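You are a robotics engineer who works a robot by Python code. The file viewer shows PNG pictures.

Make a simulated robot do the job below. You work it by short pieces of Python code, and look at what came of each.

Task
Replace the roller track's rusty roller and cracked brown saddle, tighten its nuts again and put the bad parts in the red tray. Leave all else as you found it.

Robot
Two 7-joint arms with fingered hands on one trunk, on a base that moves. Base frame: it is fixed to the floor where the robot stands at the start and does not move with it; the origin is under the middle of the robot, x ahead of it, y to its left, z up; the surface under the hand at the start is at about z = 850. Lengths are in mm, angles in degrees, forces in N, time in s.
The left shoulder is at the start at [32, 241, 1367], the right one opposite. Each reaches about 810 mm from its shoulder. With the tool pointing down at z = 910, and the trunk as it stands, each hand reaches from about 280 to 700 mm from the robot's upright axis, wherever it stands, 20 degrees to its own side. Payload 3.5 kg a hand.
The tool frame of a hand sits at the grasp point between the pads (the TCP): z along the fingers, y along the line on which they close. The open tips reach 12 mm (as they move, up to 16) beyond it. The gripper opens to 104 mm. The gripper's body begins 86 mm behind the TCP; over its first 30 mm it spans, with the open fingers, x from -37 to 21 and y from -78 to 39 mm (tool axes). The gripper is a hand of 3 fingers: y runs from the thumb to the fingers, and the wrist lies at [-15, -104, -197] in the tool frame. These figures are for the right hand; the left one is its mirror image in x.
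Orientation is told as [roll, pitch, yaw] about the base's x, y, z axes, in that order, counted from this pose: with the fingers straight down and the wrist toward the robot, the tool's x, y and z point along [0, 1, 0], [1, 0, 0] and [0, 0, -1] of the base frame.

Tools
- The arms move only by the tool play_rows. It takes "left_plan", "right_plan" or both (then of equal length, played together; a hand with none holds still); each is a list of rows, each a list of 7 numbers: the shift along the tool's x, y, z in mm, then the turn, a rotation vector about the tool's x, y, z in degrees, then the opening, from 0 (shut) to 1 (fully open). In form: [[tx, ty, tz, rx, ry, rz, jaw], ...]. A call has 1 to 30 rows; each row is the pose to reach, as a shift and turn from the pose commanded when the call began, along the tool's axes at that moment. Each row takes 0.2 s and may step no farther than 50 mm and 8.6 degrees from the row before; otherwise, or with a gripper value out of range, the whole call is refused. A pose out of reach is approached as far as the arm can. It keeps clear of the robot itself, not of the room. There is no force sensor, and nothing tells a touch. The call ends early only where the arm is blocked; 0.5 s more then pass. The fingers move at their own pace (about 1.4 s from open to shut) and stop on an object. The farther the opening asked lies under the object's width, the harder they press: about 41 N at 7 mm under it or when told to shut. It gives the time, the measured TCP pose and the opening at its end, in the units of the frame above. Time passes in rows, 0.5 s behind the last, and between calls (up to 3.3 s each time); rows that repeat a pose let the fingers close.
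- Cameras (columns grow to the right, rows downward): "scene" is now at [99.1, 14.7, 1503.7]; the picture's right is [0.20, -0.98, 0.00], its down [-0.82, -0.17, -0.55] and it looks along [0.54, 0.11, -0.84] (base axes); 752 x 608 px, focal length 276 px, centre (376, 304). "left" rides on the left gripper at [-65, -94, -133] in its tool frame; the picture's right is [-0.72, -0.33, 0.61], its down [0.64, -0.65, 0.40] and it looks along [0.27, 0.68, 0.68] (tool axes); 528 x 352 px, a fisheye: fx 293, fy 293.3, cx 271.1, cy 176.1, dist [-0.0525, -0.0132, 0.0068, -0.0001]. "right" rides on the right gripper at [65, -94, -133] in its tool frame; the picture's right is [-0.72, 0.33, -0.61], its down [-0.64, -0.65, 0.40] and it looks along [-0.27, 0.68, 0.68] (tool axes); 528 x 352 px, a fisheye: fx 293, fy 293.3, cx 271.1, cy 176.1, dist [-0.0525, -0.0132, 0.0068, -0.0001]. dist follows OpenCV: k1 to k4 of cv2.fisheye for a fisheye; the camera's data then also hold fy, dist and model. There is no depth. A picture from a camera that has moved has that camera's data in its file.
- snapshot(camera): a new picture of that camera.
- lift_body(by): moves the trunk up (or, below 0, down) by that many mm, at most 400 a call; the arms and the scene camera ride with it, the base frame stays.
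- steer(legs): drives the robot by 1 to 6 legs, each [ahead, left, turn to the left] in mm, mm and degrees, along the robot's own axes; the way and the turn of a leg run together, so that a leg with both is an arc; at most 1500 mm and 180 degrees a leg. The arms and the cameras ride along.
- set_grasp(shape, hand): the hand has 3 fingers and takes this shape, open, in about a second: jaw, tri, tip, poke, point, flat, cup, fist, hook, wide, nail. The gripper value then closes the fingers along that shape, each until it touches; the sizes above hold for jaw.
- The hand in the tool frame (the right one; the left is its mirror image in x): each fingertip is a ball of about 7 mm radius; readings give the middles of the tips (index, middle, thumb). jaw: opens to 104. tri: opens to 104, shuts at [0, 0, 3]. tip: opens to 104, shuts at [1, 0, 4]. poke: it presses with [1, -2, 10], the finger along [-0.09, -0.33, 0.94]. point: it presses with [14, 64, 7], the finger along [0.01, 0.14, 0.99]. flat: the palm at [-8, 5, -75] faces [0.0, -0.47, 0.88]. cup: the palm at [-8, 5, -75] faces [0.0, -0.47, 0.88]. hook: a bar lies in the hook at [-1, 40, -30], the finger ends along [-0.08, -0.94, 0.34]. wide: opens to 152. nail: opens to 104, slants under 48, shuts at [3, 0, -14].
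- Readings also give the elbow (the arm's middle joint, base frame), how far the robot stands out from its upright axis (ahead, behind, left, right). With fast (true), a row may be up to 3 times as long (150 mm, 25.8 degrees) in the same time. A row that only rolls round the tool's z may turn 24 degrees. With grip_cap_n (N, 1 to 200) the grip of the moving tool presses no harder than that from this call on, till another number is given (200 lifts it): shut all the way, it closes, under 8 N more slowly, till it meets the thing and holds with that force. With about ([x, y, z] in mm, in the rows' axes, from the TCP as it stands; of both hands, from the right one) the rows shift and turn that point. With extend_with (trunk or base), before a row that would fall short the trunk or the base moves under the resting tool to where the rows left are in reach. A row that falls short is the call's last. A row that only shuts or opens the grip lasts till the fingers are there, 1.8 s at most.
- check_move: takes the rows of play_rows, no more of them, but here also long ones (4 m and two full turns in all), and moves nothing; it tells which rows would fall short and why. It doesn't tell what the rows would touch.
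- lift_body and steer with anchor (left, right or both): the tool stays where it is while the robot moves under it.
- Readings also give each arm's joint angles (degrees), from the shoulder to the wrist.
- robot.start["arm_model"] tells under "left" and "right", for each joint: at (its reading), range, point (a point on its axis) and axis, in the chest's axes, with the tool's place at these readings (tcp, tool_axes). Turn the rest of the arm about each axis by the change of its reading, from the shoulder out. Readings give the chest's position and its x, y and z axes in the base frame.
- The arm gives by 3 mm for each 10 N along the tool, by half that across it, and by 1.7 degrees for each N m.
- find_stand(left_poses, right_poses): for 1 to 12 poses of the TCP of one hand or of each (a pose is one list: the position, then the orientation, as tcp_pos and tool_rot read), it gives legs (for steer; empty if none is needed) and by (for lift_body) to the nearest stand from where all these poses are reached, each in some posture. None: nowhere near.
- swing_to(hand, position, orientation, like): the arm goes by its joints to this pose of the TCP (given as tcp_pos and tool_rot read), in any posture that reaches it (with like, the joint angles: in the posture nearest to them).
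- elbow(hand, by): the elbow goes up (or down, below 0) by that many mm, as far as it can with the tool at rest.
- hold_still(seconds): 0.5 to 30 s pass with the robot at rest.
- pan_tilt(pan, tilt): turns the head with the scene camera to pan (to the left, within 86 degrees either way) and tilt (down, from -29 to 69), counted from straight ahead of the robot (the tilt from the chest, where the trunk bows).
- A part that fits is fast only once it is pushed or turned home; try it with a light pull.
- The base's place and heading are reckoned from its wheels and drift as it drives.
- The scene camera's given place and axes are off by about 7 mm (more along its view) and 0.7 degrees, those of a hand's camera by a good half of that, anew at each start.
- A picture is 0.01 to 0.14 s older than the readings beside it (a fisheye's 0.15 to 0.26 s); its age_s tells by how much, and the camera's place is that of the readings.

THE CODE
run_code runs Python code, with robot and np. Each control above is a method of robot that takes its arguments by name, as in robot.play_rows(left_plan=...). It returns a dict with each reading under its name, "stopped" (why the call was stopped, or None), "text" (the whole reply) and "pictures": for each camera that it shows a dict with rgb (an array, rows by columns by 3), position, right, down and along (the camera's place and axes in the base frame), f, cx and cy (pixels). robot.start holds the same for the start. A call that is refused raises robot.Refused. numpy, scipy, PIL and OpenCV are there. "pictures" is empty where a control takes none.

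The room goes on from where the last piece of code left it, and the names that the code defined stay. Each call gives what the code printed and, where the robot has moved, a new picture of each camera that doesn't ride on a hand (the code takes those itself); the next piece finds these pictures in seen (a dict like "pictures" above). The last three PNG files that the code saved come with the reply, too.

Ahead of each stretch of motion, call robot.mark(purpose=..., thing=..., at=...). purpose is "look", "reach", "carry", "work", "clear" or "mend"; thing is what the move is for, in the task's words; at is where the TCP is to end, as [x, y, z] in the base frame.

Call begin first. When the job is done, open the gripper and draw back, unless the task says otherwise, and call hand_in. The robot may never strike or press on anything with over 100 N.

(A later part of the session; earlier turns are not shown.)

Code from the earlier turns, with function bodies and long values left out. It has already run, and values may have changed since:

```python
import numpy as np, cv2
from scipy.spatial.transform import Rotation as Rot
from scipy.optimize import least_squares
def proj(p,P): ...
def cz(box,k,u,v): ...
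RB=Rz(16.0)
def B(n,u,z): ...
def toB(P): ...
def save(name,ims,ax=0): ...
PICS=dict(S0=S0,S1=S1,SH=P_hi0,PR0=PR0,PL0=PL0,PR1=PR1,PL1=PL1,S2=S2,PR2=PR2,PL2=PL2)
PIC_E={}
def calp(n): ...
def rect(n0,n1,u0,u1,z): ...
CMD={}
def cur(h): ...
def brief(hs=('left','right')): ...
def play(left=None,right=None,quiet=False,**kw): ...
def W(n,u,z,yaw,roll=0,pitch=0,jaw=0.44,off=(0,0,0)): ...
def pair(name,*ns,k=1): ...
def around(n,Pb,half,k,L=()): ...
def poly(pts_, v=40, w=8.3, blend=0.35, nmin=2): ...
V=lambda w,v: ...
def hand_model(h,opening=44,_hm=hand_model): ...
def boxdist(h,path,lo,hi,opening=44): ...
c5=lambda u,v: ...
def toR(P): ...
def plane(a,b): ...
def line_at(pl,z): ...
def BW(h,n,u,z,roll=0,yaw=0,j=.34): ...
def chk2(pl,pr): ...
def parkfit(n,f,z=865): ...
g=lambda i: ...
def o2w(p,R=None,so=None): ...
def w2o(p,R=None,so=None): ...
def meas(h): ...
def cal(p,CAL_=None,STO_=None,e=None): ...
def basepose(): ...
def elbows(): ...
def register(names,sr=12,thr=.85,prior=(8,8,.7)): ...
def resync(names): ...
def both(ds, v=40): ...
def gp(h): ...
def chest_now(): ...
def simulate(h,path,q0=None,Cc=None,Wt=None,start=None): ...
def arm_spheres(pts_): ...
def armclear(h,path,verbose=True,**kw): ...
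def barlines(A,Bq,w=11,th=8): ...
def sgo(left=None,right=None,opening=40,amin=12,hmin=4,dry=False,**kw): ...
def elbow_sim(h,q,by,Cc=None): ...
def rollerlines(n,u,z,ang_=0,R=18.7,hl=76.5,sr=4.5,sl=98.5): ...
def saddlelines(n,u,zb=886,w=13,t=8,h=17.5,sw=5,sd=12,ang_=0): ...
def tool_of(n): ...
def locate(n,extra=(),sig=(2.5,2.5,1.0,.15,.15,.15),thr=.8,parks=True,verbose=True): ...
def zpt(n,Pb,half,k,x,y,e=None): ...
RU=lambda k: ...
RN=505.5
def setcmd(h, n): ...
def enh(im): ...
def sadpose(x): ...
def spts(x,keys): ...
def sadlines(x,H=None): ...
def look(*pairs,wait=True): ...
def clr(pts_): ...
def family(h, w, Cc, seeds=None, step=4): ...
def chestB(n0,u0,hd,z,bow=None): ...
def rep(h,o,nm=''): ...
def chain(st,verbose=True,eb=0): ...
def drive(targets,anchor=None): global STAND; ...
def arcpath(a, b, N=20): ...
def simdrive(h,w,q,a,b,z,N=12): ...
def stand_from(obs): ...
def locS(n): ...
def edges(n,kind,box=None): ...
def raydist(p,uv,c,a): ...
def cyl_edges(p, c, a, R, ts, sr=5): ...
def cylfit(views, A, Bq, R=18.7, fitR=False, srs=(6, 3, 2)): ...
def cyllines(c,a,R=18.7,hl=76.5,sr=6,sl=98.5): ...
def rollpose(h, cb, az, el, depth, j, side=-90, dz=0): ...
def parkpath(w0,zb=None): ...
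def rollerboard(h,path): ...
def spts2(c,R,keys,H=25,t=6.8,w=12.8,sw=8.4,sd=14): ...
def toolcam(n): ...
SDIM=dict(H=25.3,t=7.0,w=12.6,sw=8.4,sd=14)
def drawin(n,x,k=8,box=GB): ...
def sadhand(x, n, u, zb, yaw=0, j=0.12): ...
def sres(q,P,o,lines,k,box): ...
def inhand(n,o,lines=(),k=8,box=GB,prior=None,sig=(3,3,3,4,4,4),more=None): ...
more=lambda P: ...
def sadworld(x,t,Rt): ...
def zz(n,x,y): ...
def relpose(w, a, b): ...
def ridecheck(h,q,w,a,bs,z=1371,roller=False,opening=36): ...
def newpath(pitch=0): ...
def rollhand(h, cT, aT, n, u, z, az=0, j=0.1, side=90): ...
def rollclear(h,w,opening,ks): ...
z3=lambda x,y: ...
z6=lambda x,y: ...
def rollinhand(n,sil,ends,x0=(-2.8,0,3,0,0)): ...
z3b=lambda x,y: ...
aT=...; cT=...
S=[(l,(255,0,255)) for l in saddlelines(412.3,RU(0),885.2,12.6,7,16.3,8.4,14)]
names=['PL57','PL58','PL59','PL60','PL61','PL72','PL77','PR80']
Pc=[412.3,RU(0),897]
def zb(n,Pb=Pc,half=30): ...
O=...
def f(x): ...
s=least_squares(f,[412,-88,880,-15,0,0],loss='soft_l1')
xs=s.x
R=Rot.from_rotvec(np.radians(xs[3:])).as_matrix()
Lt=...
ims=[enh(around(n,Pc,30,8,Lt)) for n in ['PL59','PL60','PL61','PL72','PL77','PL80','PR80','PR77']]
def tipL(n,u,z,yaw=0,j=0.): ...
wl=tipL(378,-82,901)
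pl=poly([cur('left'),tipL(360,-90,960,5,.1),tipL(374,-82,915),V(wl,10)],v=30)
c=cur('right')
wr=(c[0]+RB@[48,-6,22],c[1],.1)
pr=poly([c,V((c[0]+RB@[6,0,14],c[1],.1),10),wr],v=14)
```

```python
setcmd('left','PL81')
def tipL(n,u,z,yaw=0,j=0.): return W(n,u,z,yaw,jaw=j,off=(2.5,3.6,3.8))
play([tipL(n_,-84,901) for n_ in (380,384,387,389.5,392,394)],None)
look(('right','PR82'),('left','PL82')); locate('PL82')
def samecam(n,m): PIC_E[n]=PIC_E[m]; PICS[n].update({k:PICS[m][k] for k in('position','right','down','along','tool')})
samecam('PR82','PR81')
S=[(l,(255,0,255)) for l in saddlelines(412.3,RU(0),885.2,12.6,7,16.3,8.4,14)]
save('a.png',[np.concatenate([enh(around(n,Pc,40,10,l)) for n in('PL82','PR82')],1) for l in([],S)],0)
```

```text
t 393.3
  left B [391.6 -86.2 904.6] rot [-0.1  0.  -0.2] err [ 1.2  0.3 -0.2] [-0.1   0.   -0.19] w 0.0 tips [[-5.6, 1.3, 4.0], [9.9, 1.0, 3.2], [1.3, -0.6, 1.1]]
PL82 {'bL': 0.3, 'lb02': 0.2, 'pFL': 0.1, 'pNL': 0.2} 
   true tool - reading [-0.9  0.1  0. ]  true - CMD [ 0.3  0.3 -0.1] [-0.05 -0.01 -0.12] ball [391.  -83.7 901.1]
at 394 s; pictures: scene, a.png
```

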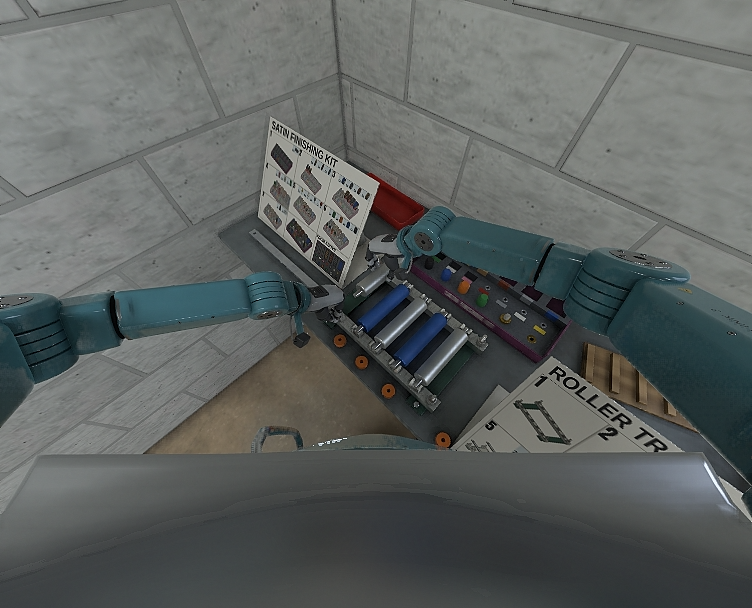

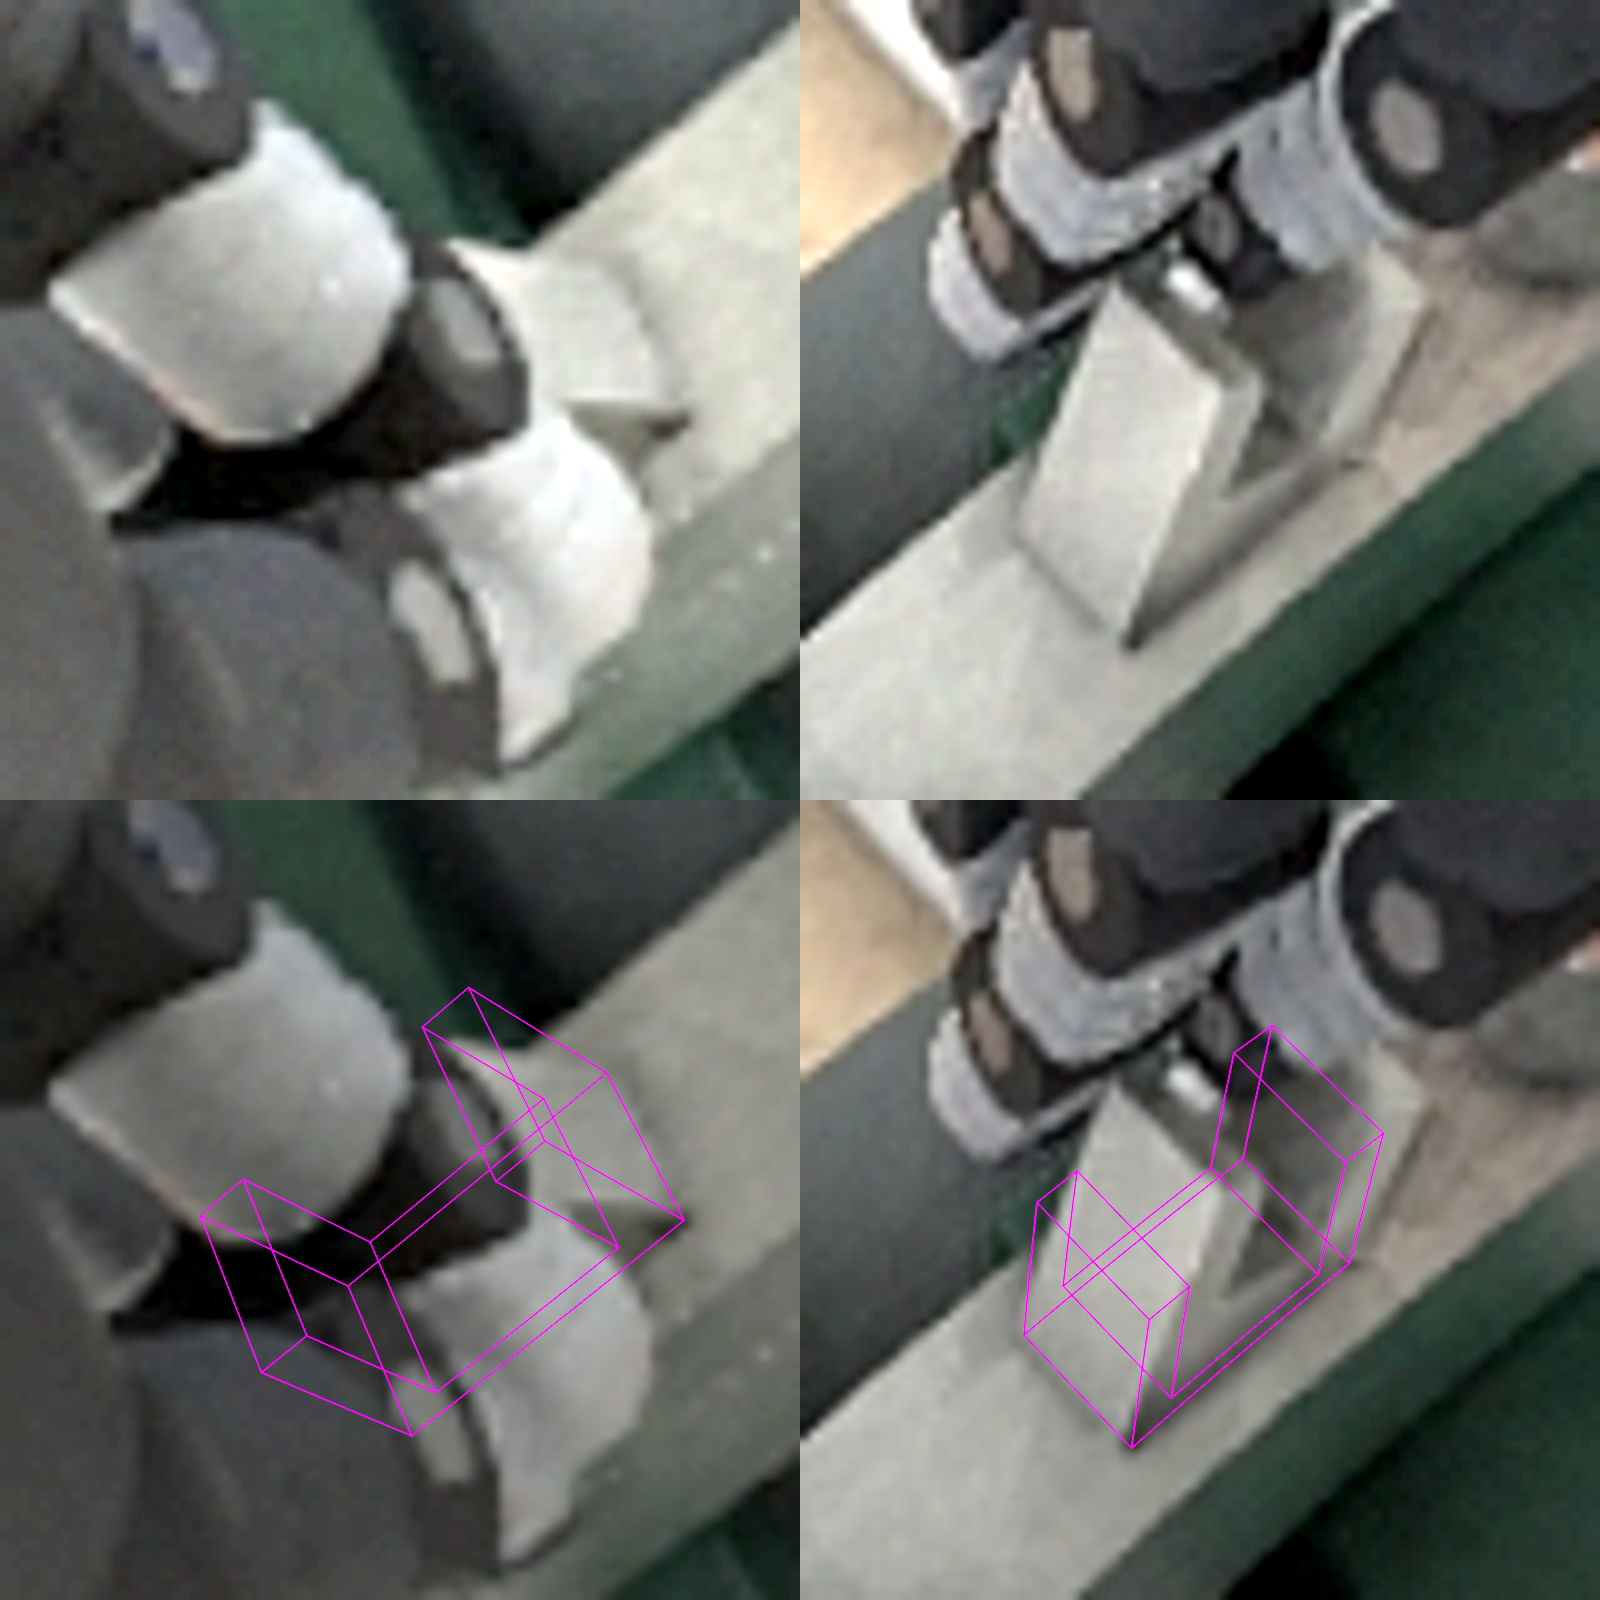

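```python
import inspect
print(list(PICS.keys())[-12:])
L=saddlelines(412.3,RU(0),885.2,12.6,7,16.3,8.4,14)
a=around('PR82',(412.3,RU(0),895),45,8,L); b=around('PL82',(412.3,RU(0),895),45,8,L)
save('a.png',[a,b],1)
a=around('PR82',(412.3,RU(0),895),45,8); b=around('PL82',(412.3,RU(0),895),45,8)
save('b.png',[enh(a),enh(b)],1)
pair('c.png','PL82','PR82',k=1.8)
```

```text
['PR77', 'S77', 'PR78', 'S78', 'PR79', 'S79', 'PR80', 'PL80', 'PR81', 'PL81', 'PR82', 'PL82']
at 394 s; pictures: a.png, b.png, c.png
```

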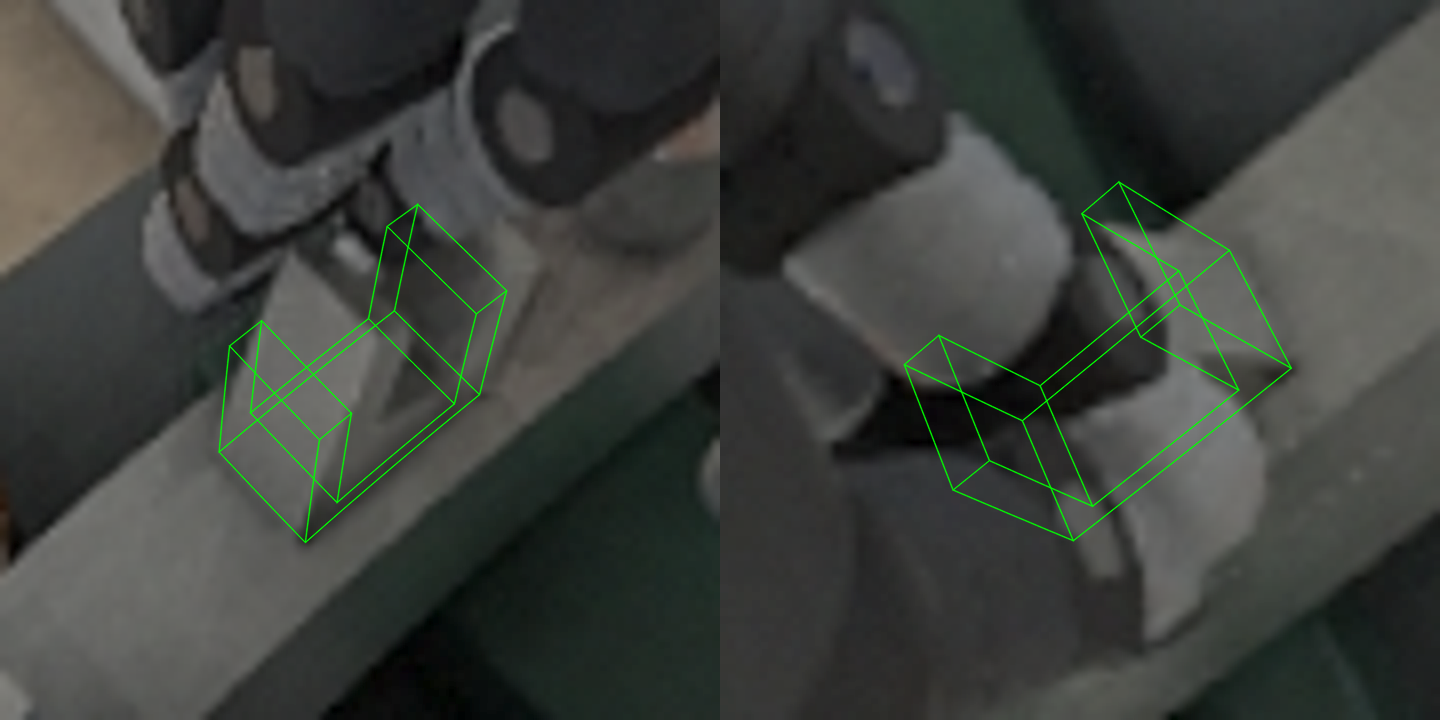

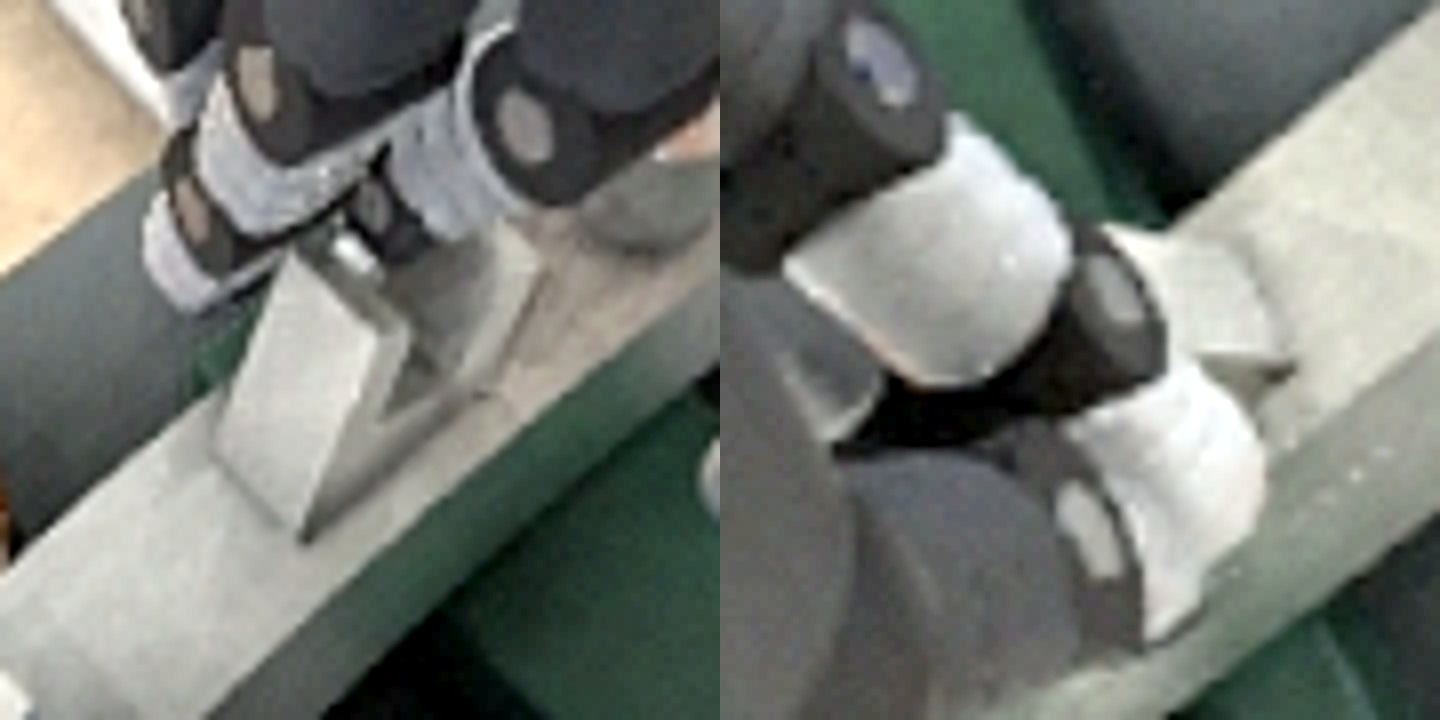

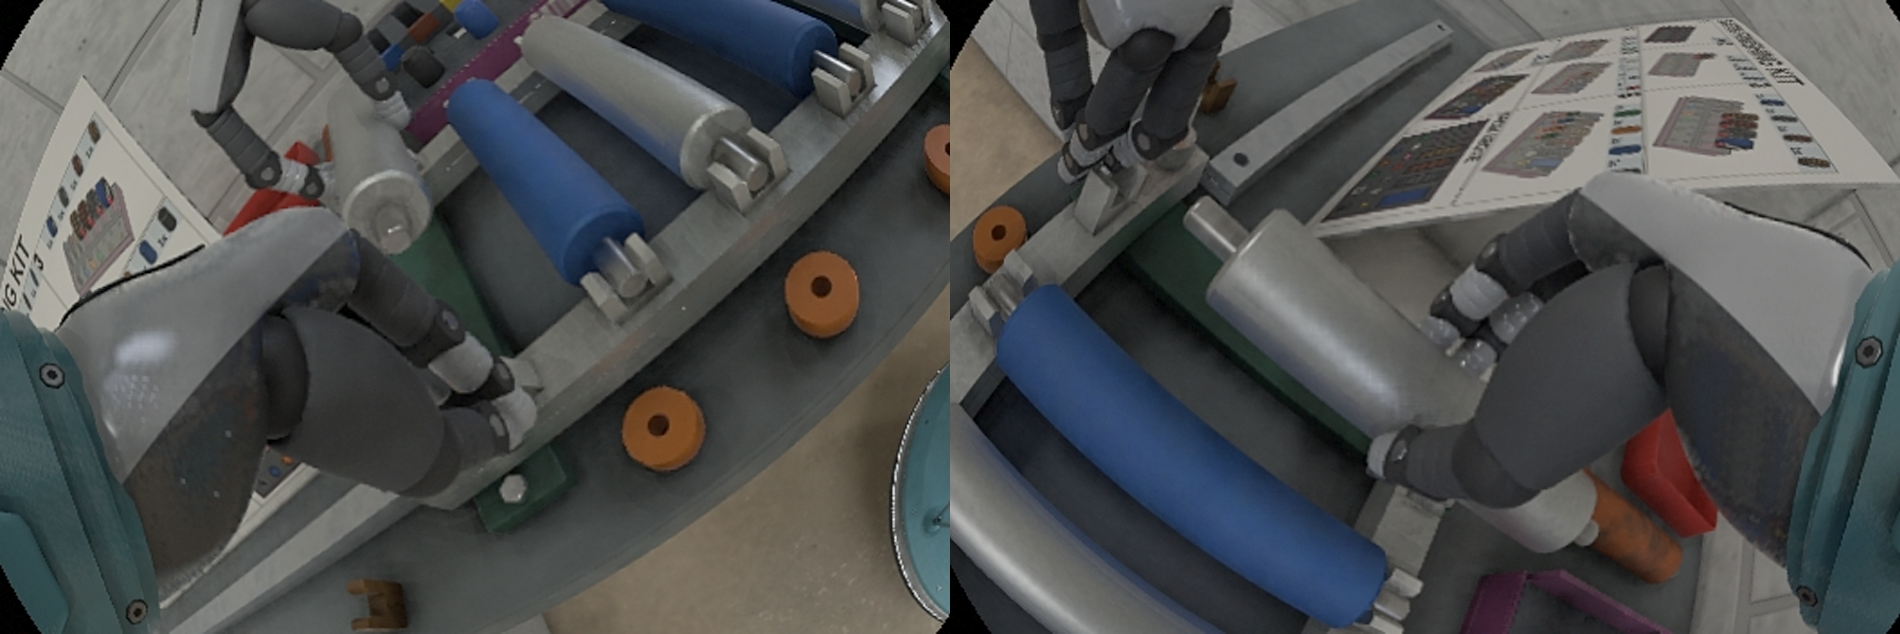

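```python
p=calp('PR82'); uv0=proj(p,B(412.3,RU(0),895)).round().astype(int); box=(uv0[0]-45,uv0[1]-45)
obs=[((-7,-12.6,25.3),(298,252)),((7,-12.6,25.3),(378,338)),((7,-12.6,0),(305,541)),((-7,-12.6,0),(215,440)),((7,-8.4,25.3),(408,325)),((7,12.6,25.3),(540,268))]
P0=np.array([o[0] for o in obs],float); UV=np.array([cz(box,8,*o[1]) for o in obs])
def f(x):
    P=Rot.from_rotvec(np.radians(x[3:])).apply(P0)+x[:3]
    return np.r_[(proj(p,P@RB.T)-UV).ravel()/.4,(x[0]-412.3)/.7,x[4]/2,x[5]/1.5]
s=least_squares(f,[412.3,RU(0),880,-14,0,0]); print(s.x.round(1),np.abs(s.fun).max())
Rr=Rot.from_rotvec(np.radians(s.x[3:]))
for nm,q in dict(botm=(0,-12.6,0),botp=(0,12.6,0),earm=(0,-10.5,25.3),earp=(0,10.5,25.3)).items(): print(nm,(Rr.apply(q)+s.x[:3]).round(1))
print('pocket',RU(0)-13.7,RU(0)+13.7)
cR=CMD['right'][0]+CMD['right'][1]@np.array(cT); aR=CMD['right'][1]@np.array(aT); print(toB(cR),toB(aR))
P_,R_=hand_model('left',0)
for w in (tipL(411.5,-81,921),tipL(412,-87,907.5)):
    Q=w[0]+P_@w[1].T; t=np.clip((Q-cR)@aR,-98,98); d=np.linalg.norm(Q-cR-t[:,None]*aR,axis=1)-R_-np.where(abs(t)>80,6,19); print(d.min())
brief()
```

```text
[410.5 -85.7 877.7 -17.8   0.2  -1.7] 2.839978575944251
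botm [410.1 -97.7 881.6]
botp [410.9 -73.7 873.9]
earm [410.4 -88.  905. ]
earp [411.  -68.  898.6]
pocket -100.39999999999999 -72.99999999999999
[555.08626217 -92.5330382  936.94449932] [ 1.         -0.00000338  0.00000689]
13.401104248278784
6.336062274884004
  left B [391.5 -86.2 904.7] rot [-0.1  0.  -0.1] err [ 1.1  0.3 -0.1] [-0.1   0.   -0.09] w 0.0 tips [[-5.6, 1.3, 4.0], [9.9, 1.0, 3.2], [1.3, -0.6, 1.1]]
  right B [555.5 -92.8 941.9] rot [ 1.8  0.  90.8] err [-0.4 -0.1  0.4] [-0.01 -0.04 -0.09] w 25.8 tips [[7.3, 21.1, 3.9], [-10.8, 22.0, 4.1], [0.0, -23.4, 3.0]]
at 394 s; pictures: none, as the robot has not moved
```

```python
def idxL(n,u,z,pitch=-10,j=0.): return W(n,u,z,0,0,pitch,jaw=j,off=(-5.6,1.3,4.0))
wp=[cur('left'),idxL(389,-89,914,-3),idxL(398,-88,923,-8),idxL(411.5,-88,922)]
pa=poly(wp,v=12)+[idxL(411.5,-88.5,917),idxL(411.7,-90,913.5),idxL(412,-92.5,910.5),idxL(412,-95,907)]
for w in pa:
    Q=w[0]+P_@w[1].T; t=np.clip((Q-cR)@aR,-98,98); d=np.linalg.norm(Q-cR-t[:,None]*aR,axis=1)-R_-np.where(abs(t)>80,6,19); print(round(d.min(),1),end=' ')
robot.mark(purpose='mend',thing='tilted saddle of the rusty roller\'s place',at=pa[-1][0].tolist())
sgo(left=pa,opening=0)
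look(('right','PR83'),('left','PL83'))
locate('PR83'); locate('PL83')
L=saddlelines(412.3,RU(0),885.2,12.6,7,16.3,8.4,14)
save('a.png',[around('PR83',(412.3,RU(0),895),45,8,L),around('PL83',(412.3,RU(0),895),45,8,L)],1)
save('b.png',[enh(around('PR83',(412.3,RU(0),895),45,8)),enh(around('PL83',(412.3,RU(0),895),45,8))],1)
brief()
```

```text
19.7 21.2 16.7 9.1 5.5 2.2 -0.1 -2.1 -4.4  arm left {} ik err 0.2 end elbow [  92.   -9. 1228.] q [ 61.  30. -95.  89.  50. -46.  27.]
  hand left rows 9 board 6 (89.4, [13.0, 33.0, -42.0]) wall 467
t 396.0
  left B [413.3 -90.2 912.8] rot [-0.2  9.7  0. ] err [ 1.8 -0.8  1.6] [-0.2  -0.3   0.04] w 0.0 tips [[-6.6, -0.1, 3.2], [9.9, 1.0, 3.2], [1.6, -1.3, 1.1]]
{'left': [91.0, -8.0, 1230.0], 'right': [573.0, -463.0, 1224.0]}
PR83 {'lb01': 0.1, 'lb02': 0.1, 'pNL': 0.0} 
   true tool - reading [-0.1  0.6 -1.2]  true - CMD [ 0.3  0.5 -0.3] [ 0.01 -0.09 -0.05] ball [558.9 -91.9 937.6]
PL83 {'bL': 0.5, 'lb02': 0.2, 'pFL': 0.1, 'pNL': 0.3} 
   true tool - reading [-0.9 -0.6 -0.1]  true - CMD [ 1.1 -0.3  1.9] [-0.13 -0.27 -0.01] ball [412.2 -87.2 909.4]
  left B [413.1 -90.3 912.8] rot [-0.1  9.7  0. ] err [ 1.7 -0.9  1.6] [-0.1  -0.3   0.03] w 0.0 tips [[-6.6, -0.1, 3.2], [9.9, 1.0, 3.2], [1.6, -1.3, 1.1]]
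  right B [555.4 -92.9 942. ] rot [ 1.8  0.  90.8] err [-0.5 -0.2  0.5] [-0.01 -0.04 -0.09] w 25.8 tips [[7.3, 21.1, 3.9], [-10.8, 22.0, 4.1], [0.0, -23.4, 3.0]]
at 396 s; pictures: scene, a.png, b.png
```

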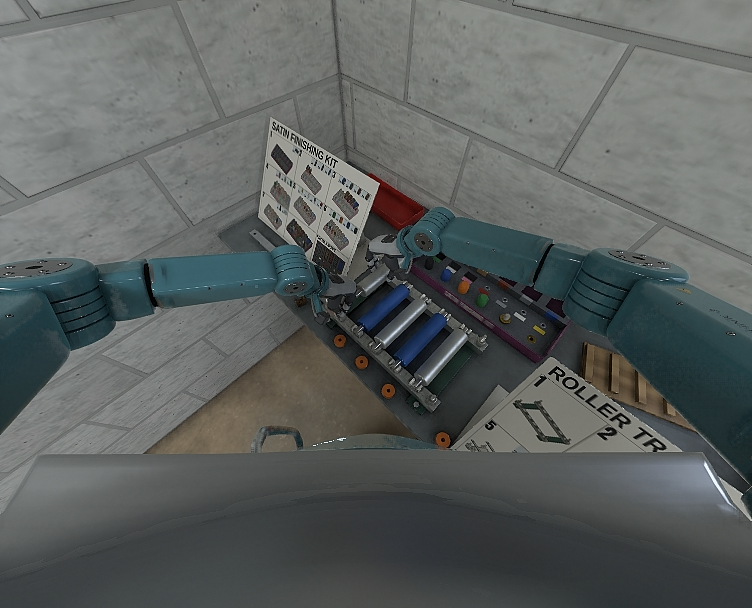

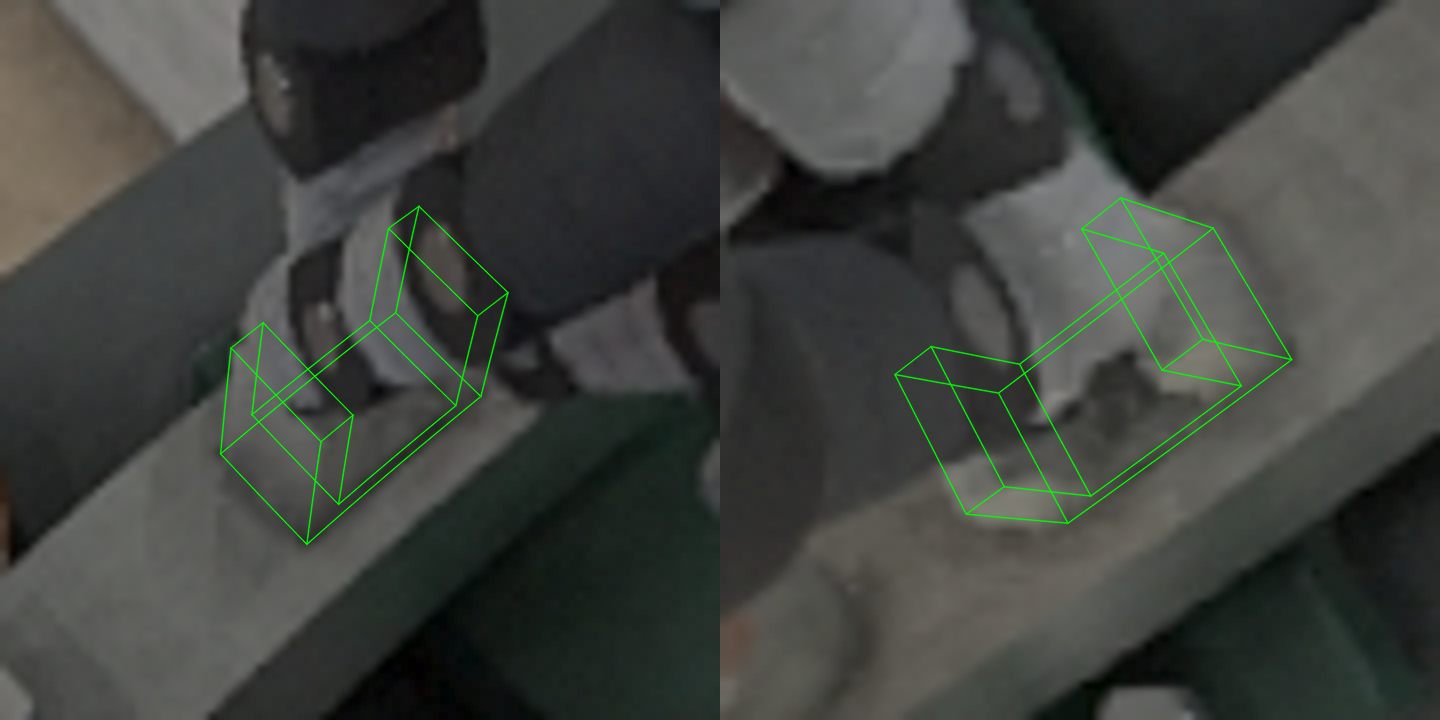

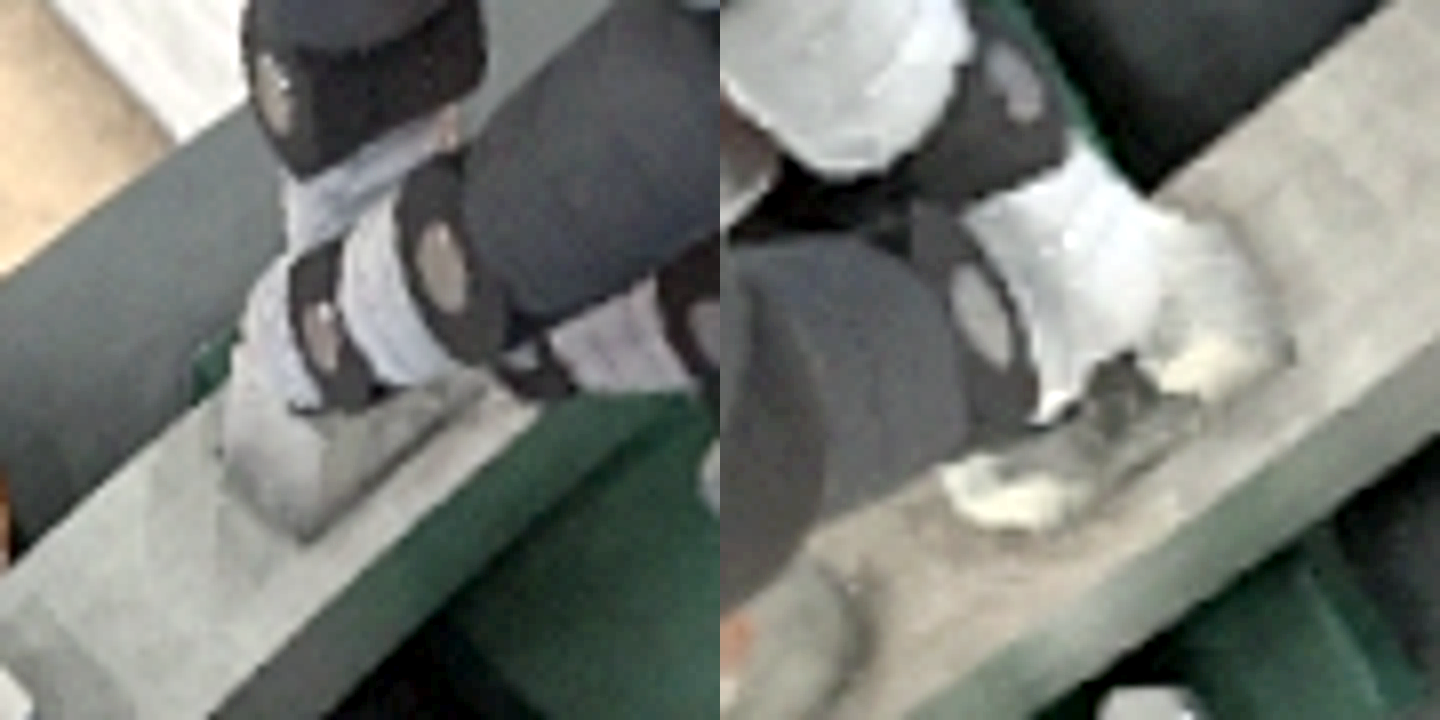

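```python
a=PICS['PR82']['rgb'].astype(int); b=PICS['PR83']['rgb'].astype(int)
d=np.clip(np.abs(a-b)*4,0,255).astype(np.uint8)
save('a.png',[cv2.resize(x,None,fx=1.8,fy=1.8,interpolation=cv2.INTER_CUBIC) for x in (enh(b),d)],1)
pair('c.png','PL83',k=2.5)
```

```text
at 396 s; pictures: a.png, c.png
```

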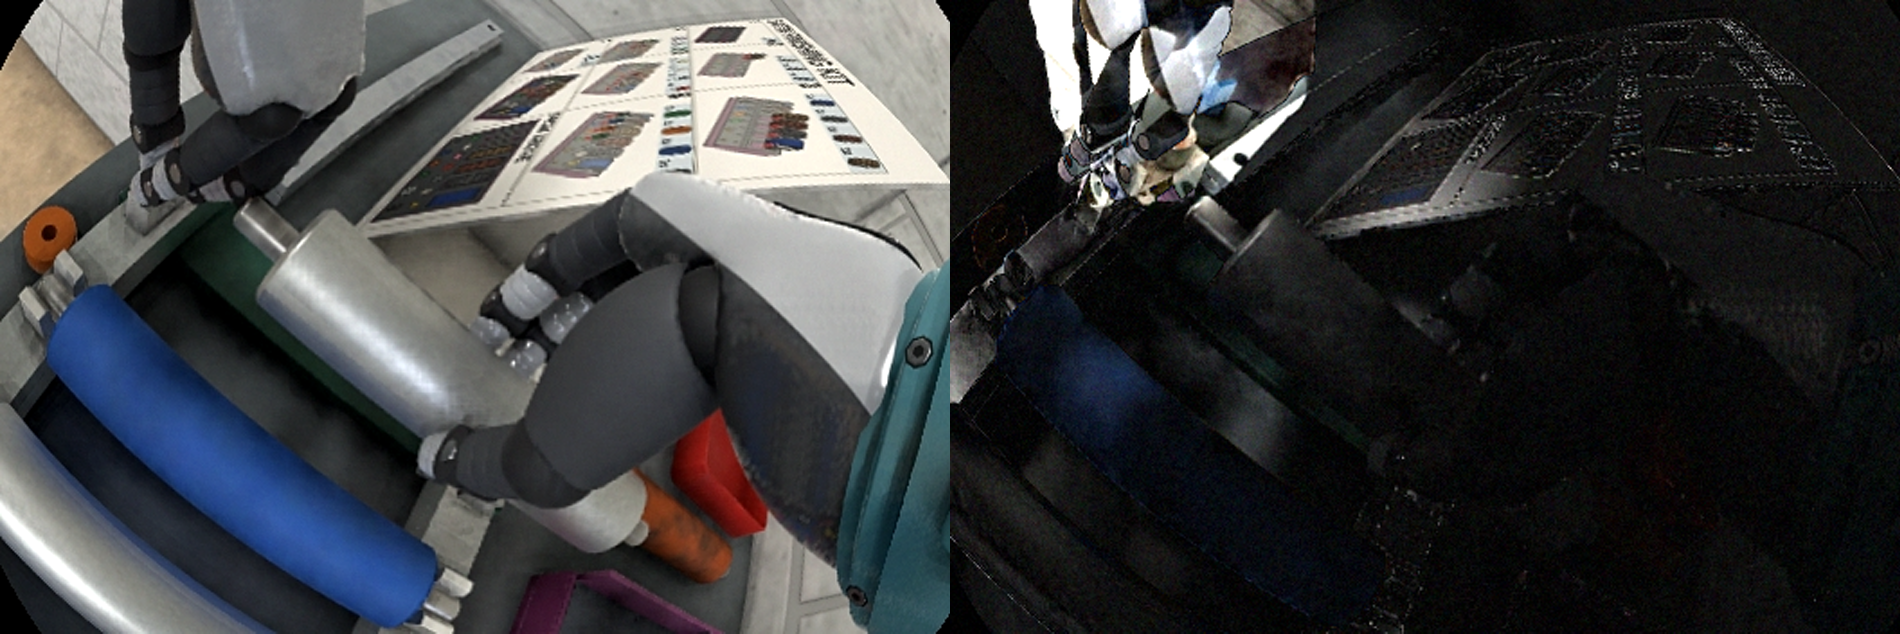

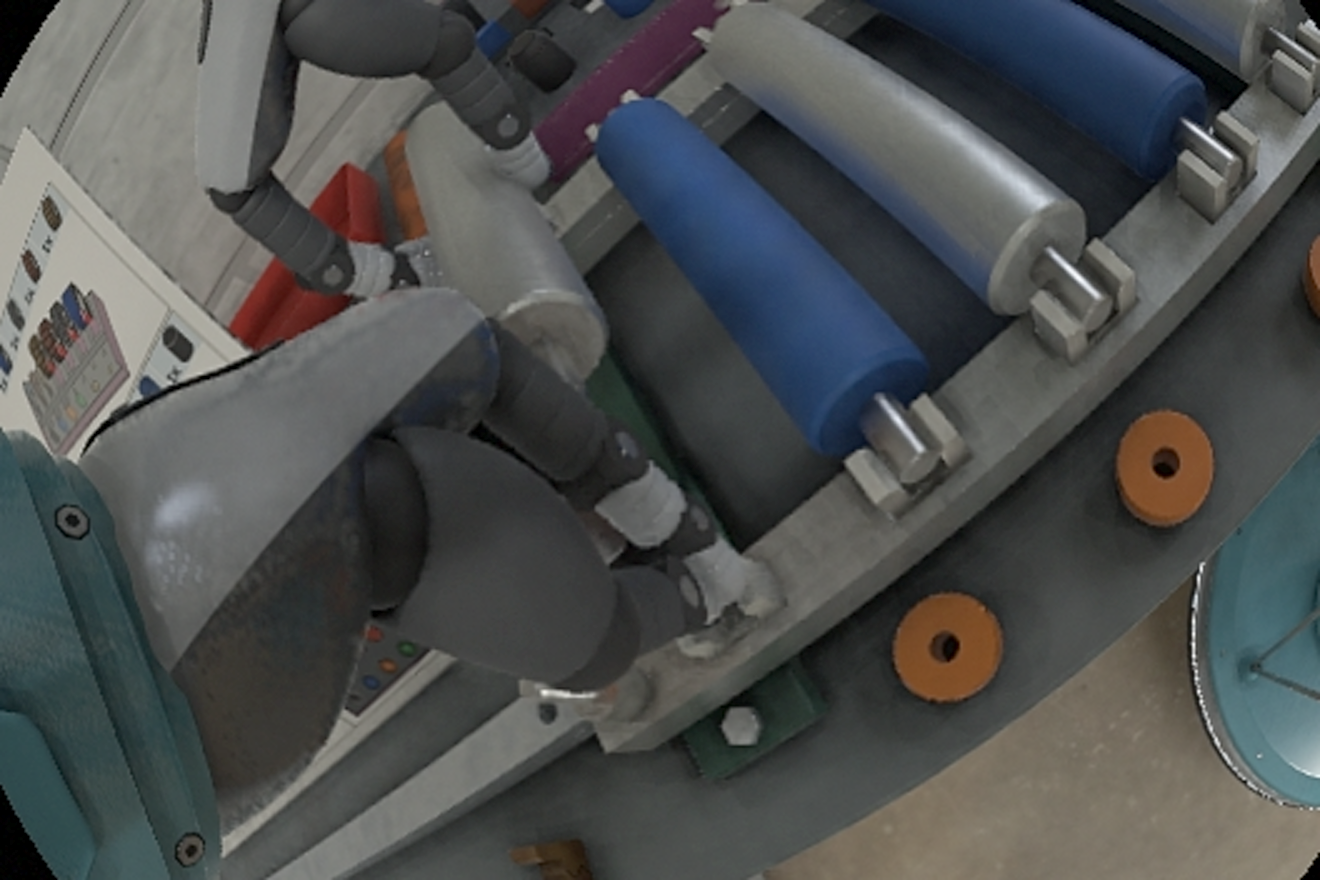

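```python
setcmd('right','PR83')
wl=[cur('left'),idxL(409,-94,922,-6),idxL(385,-80,945,0),W(362,-55,965,0,jaw=0)]
pl=poly(wl,v=22)
cT=np.array(cT);aT=np.array(aT)
pr=[cur('right')]*2+poly([cur('right'),rollhand('right',cT,aT,515,RU(0),932),rollhand('right',cT,aT,RN-1,RU(0),915)],v=14)
n=max(len(pl),len(pr)); pl2=pl+[pl[-1]]*(n-len(pl)); pr2=pr+[pr[-1]]*(n-len(pr))
dm=[]
for w,r_ in zip(pl2,pr2):
    c_=r_[0]+r_[1]@cT; a_=r_[1]@aT
    Q=w[0]+P_@w[1].T; t=np.clip((Q-c_)@a_,-98,98); d=np.linalg.norm(Q-c_-t[:,None]*a_,axis=1)-R_-np.where(abs(t)>80,6,19); dm.append(round(d.min(),1))
print(dm)
sgo(left=pl2,right=pr2,dry=True)
```

```text
[np.float64(3.9), np.float64(21.4), np.float64(36.2), np.float64(43.6), np.float64(49.2), np.float64(47.9), np.float64(49.1), np.float64(50.4)]
 arm left {} ik err 0.1 end elbow [   2.   17. 1260.] q [ 61.  49. -93. 107.  45. -38.  29.]
  hand left rows 8 board 0 (86.2, [12.0, 40.0, -18.0]) wall 442
 arm right {'boardR': (30, 7)} ik err 0.2 end elbow [ 557. -455. 1206.] q [ 58.  12. -86.  66.  52. -38.  16.]
  hand right rows 8 board 3 (27.9, [-13.0, 45.0, -42.0]) wall 300
  hands apart 68.0
at 396 s; pictures: none, as the robot has not moved
```

```python
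robot.mark(purpose='carry',thing='new roller',at=pr2[-1][0].tolist())
sgo(left=pl2,right=pr2)
look(('right','PR84'),('left','PL84'))
locate('PR84'); locate('PL84')
t,Rt=tool_of('PR84'); c_=toB(t+Rt@cT); a_=toB(Rt@aT); print(c_,a_)
```

```text
arm left {} ik err 0.1 end elbow [   2.   17. 1260.] q [ 61.  49. -93. 107.  45. -38.  29.]
  hand left rows 8 board 0 (86.2, [12.0, 40.0, -18.0]) wall 442
 arm right {'boardR': (30, 7)} ik err 0.2 end elbow [ 557. -455. 1206.] q [ 58.  12. -86.  66.  52. -38.  16.]
  hand right rows 8 board 3 (27.9, [-13.0, 45.0, -42.0]) wall 300
  hands apart 68.0
t 398.4
  left B [361.2 -54.1 966.1] rot [0.2 0.  0. ] err [-0.8  0.9  1.1] [0.2  0.   0.01] w 0.0 tips [[-6.4, 1.4, 2.9], [9.9, 1.0, 3.2], [1.6, -1.3, 1.1]]
  right B [504.9 -87.  919.2] rot [ 1.7  0.  90.8] err [-0.4 -0.1 -0.4] [-0.01 -0.14 -0.09] w 25.8 tips [[7.3, 21.1, 3.9], [-10.8, 22.0, 4.1], [0.0, -23.4, 3.0]]
{'left': [-0.0, 16.0, 1257.0], 'right': [558.0, -456.0, 1206.0]}
PR84 {'lb02': 0.2, 'lb12': 0.1, 'pNL': 0.0} 
   true tool - reading [ 0.9  0.6 -1. ]  true - CMD [-0.1 -0.2 -1. ] [-0.   -0.07 -0.08] ball [507.9 -86.7 915. ]
PL84 {'bL': 0.3, 'lb02': 0.0, 'pFL': 0.0, 'pNL': 0.2} 
   true tool - reading [-0.2  0.1 -0.7]  true - CMD [-0.3  1.1  0.1] [ 0.18 -0.02  0.  ] ball [362.  -51.4 961.5]
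[504.41908999 -86.88644202 914.03657082] [ 0.99999812 -0.00146789  0.00127068]
at 399 s; pictures: scene
```

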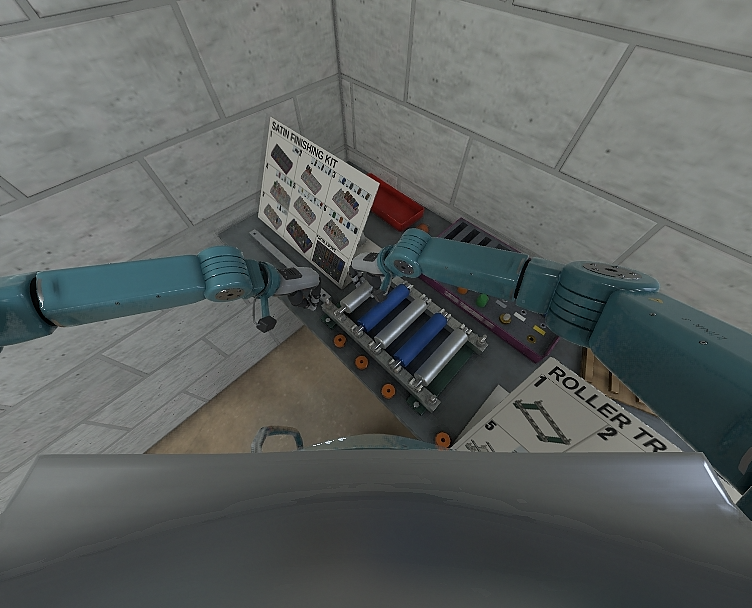

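```python
L=saddlelines(412.3,RU(0),885.2,12.6,7,16.3,8.4,14)+saddlelines(599,RU(0),885.2,12.6,7,16.3,8.4,14)+[(x,(255,0,0)) for x in cyllines(t+Rt@cT,Rt@aT,R=19.08)]
save('a.png',[around('PR84',(420,RU(0),900),55,6,L),around('PL84',(420,RU(0),900),55,6,L),around('PR84',(595,RU(0),900),55,6,L)],1)
save('b.png',[enh(around('PR84',(420,RU(0),900),55,6)),enh(around('PL84',(420,RU(0),900),55,6)),enh(around('PR84',(595,RU(0),900),55,6))],1)
pair('c.png','PL84','PR84',k=1.8)
```

```text
at 399 s; pictures: a.png, b.png, c.png
```

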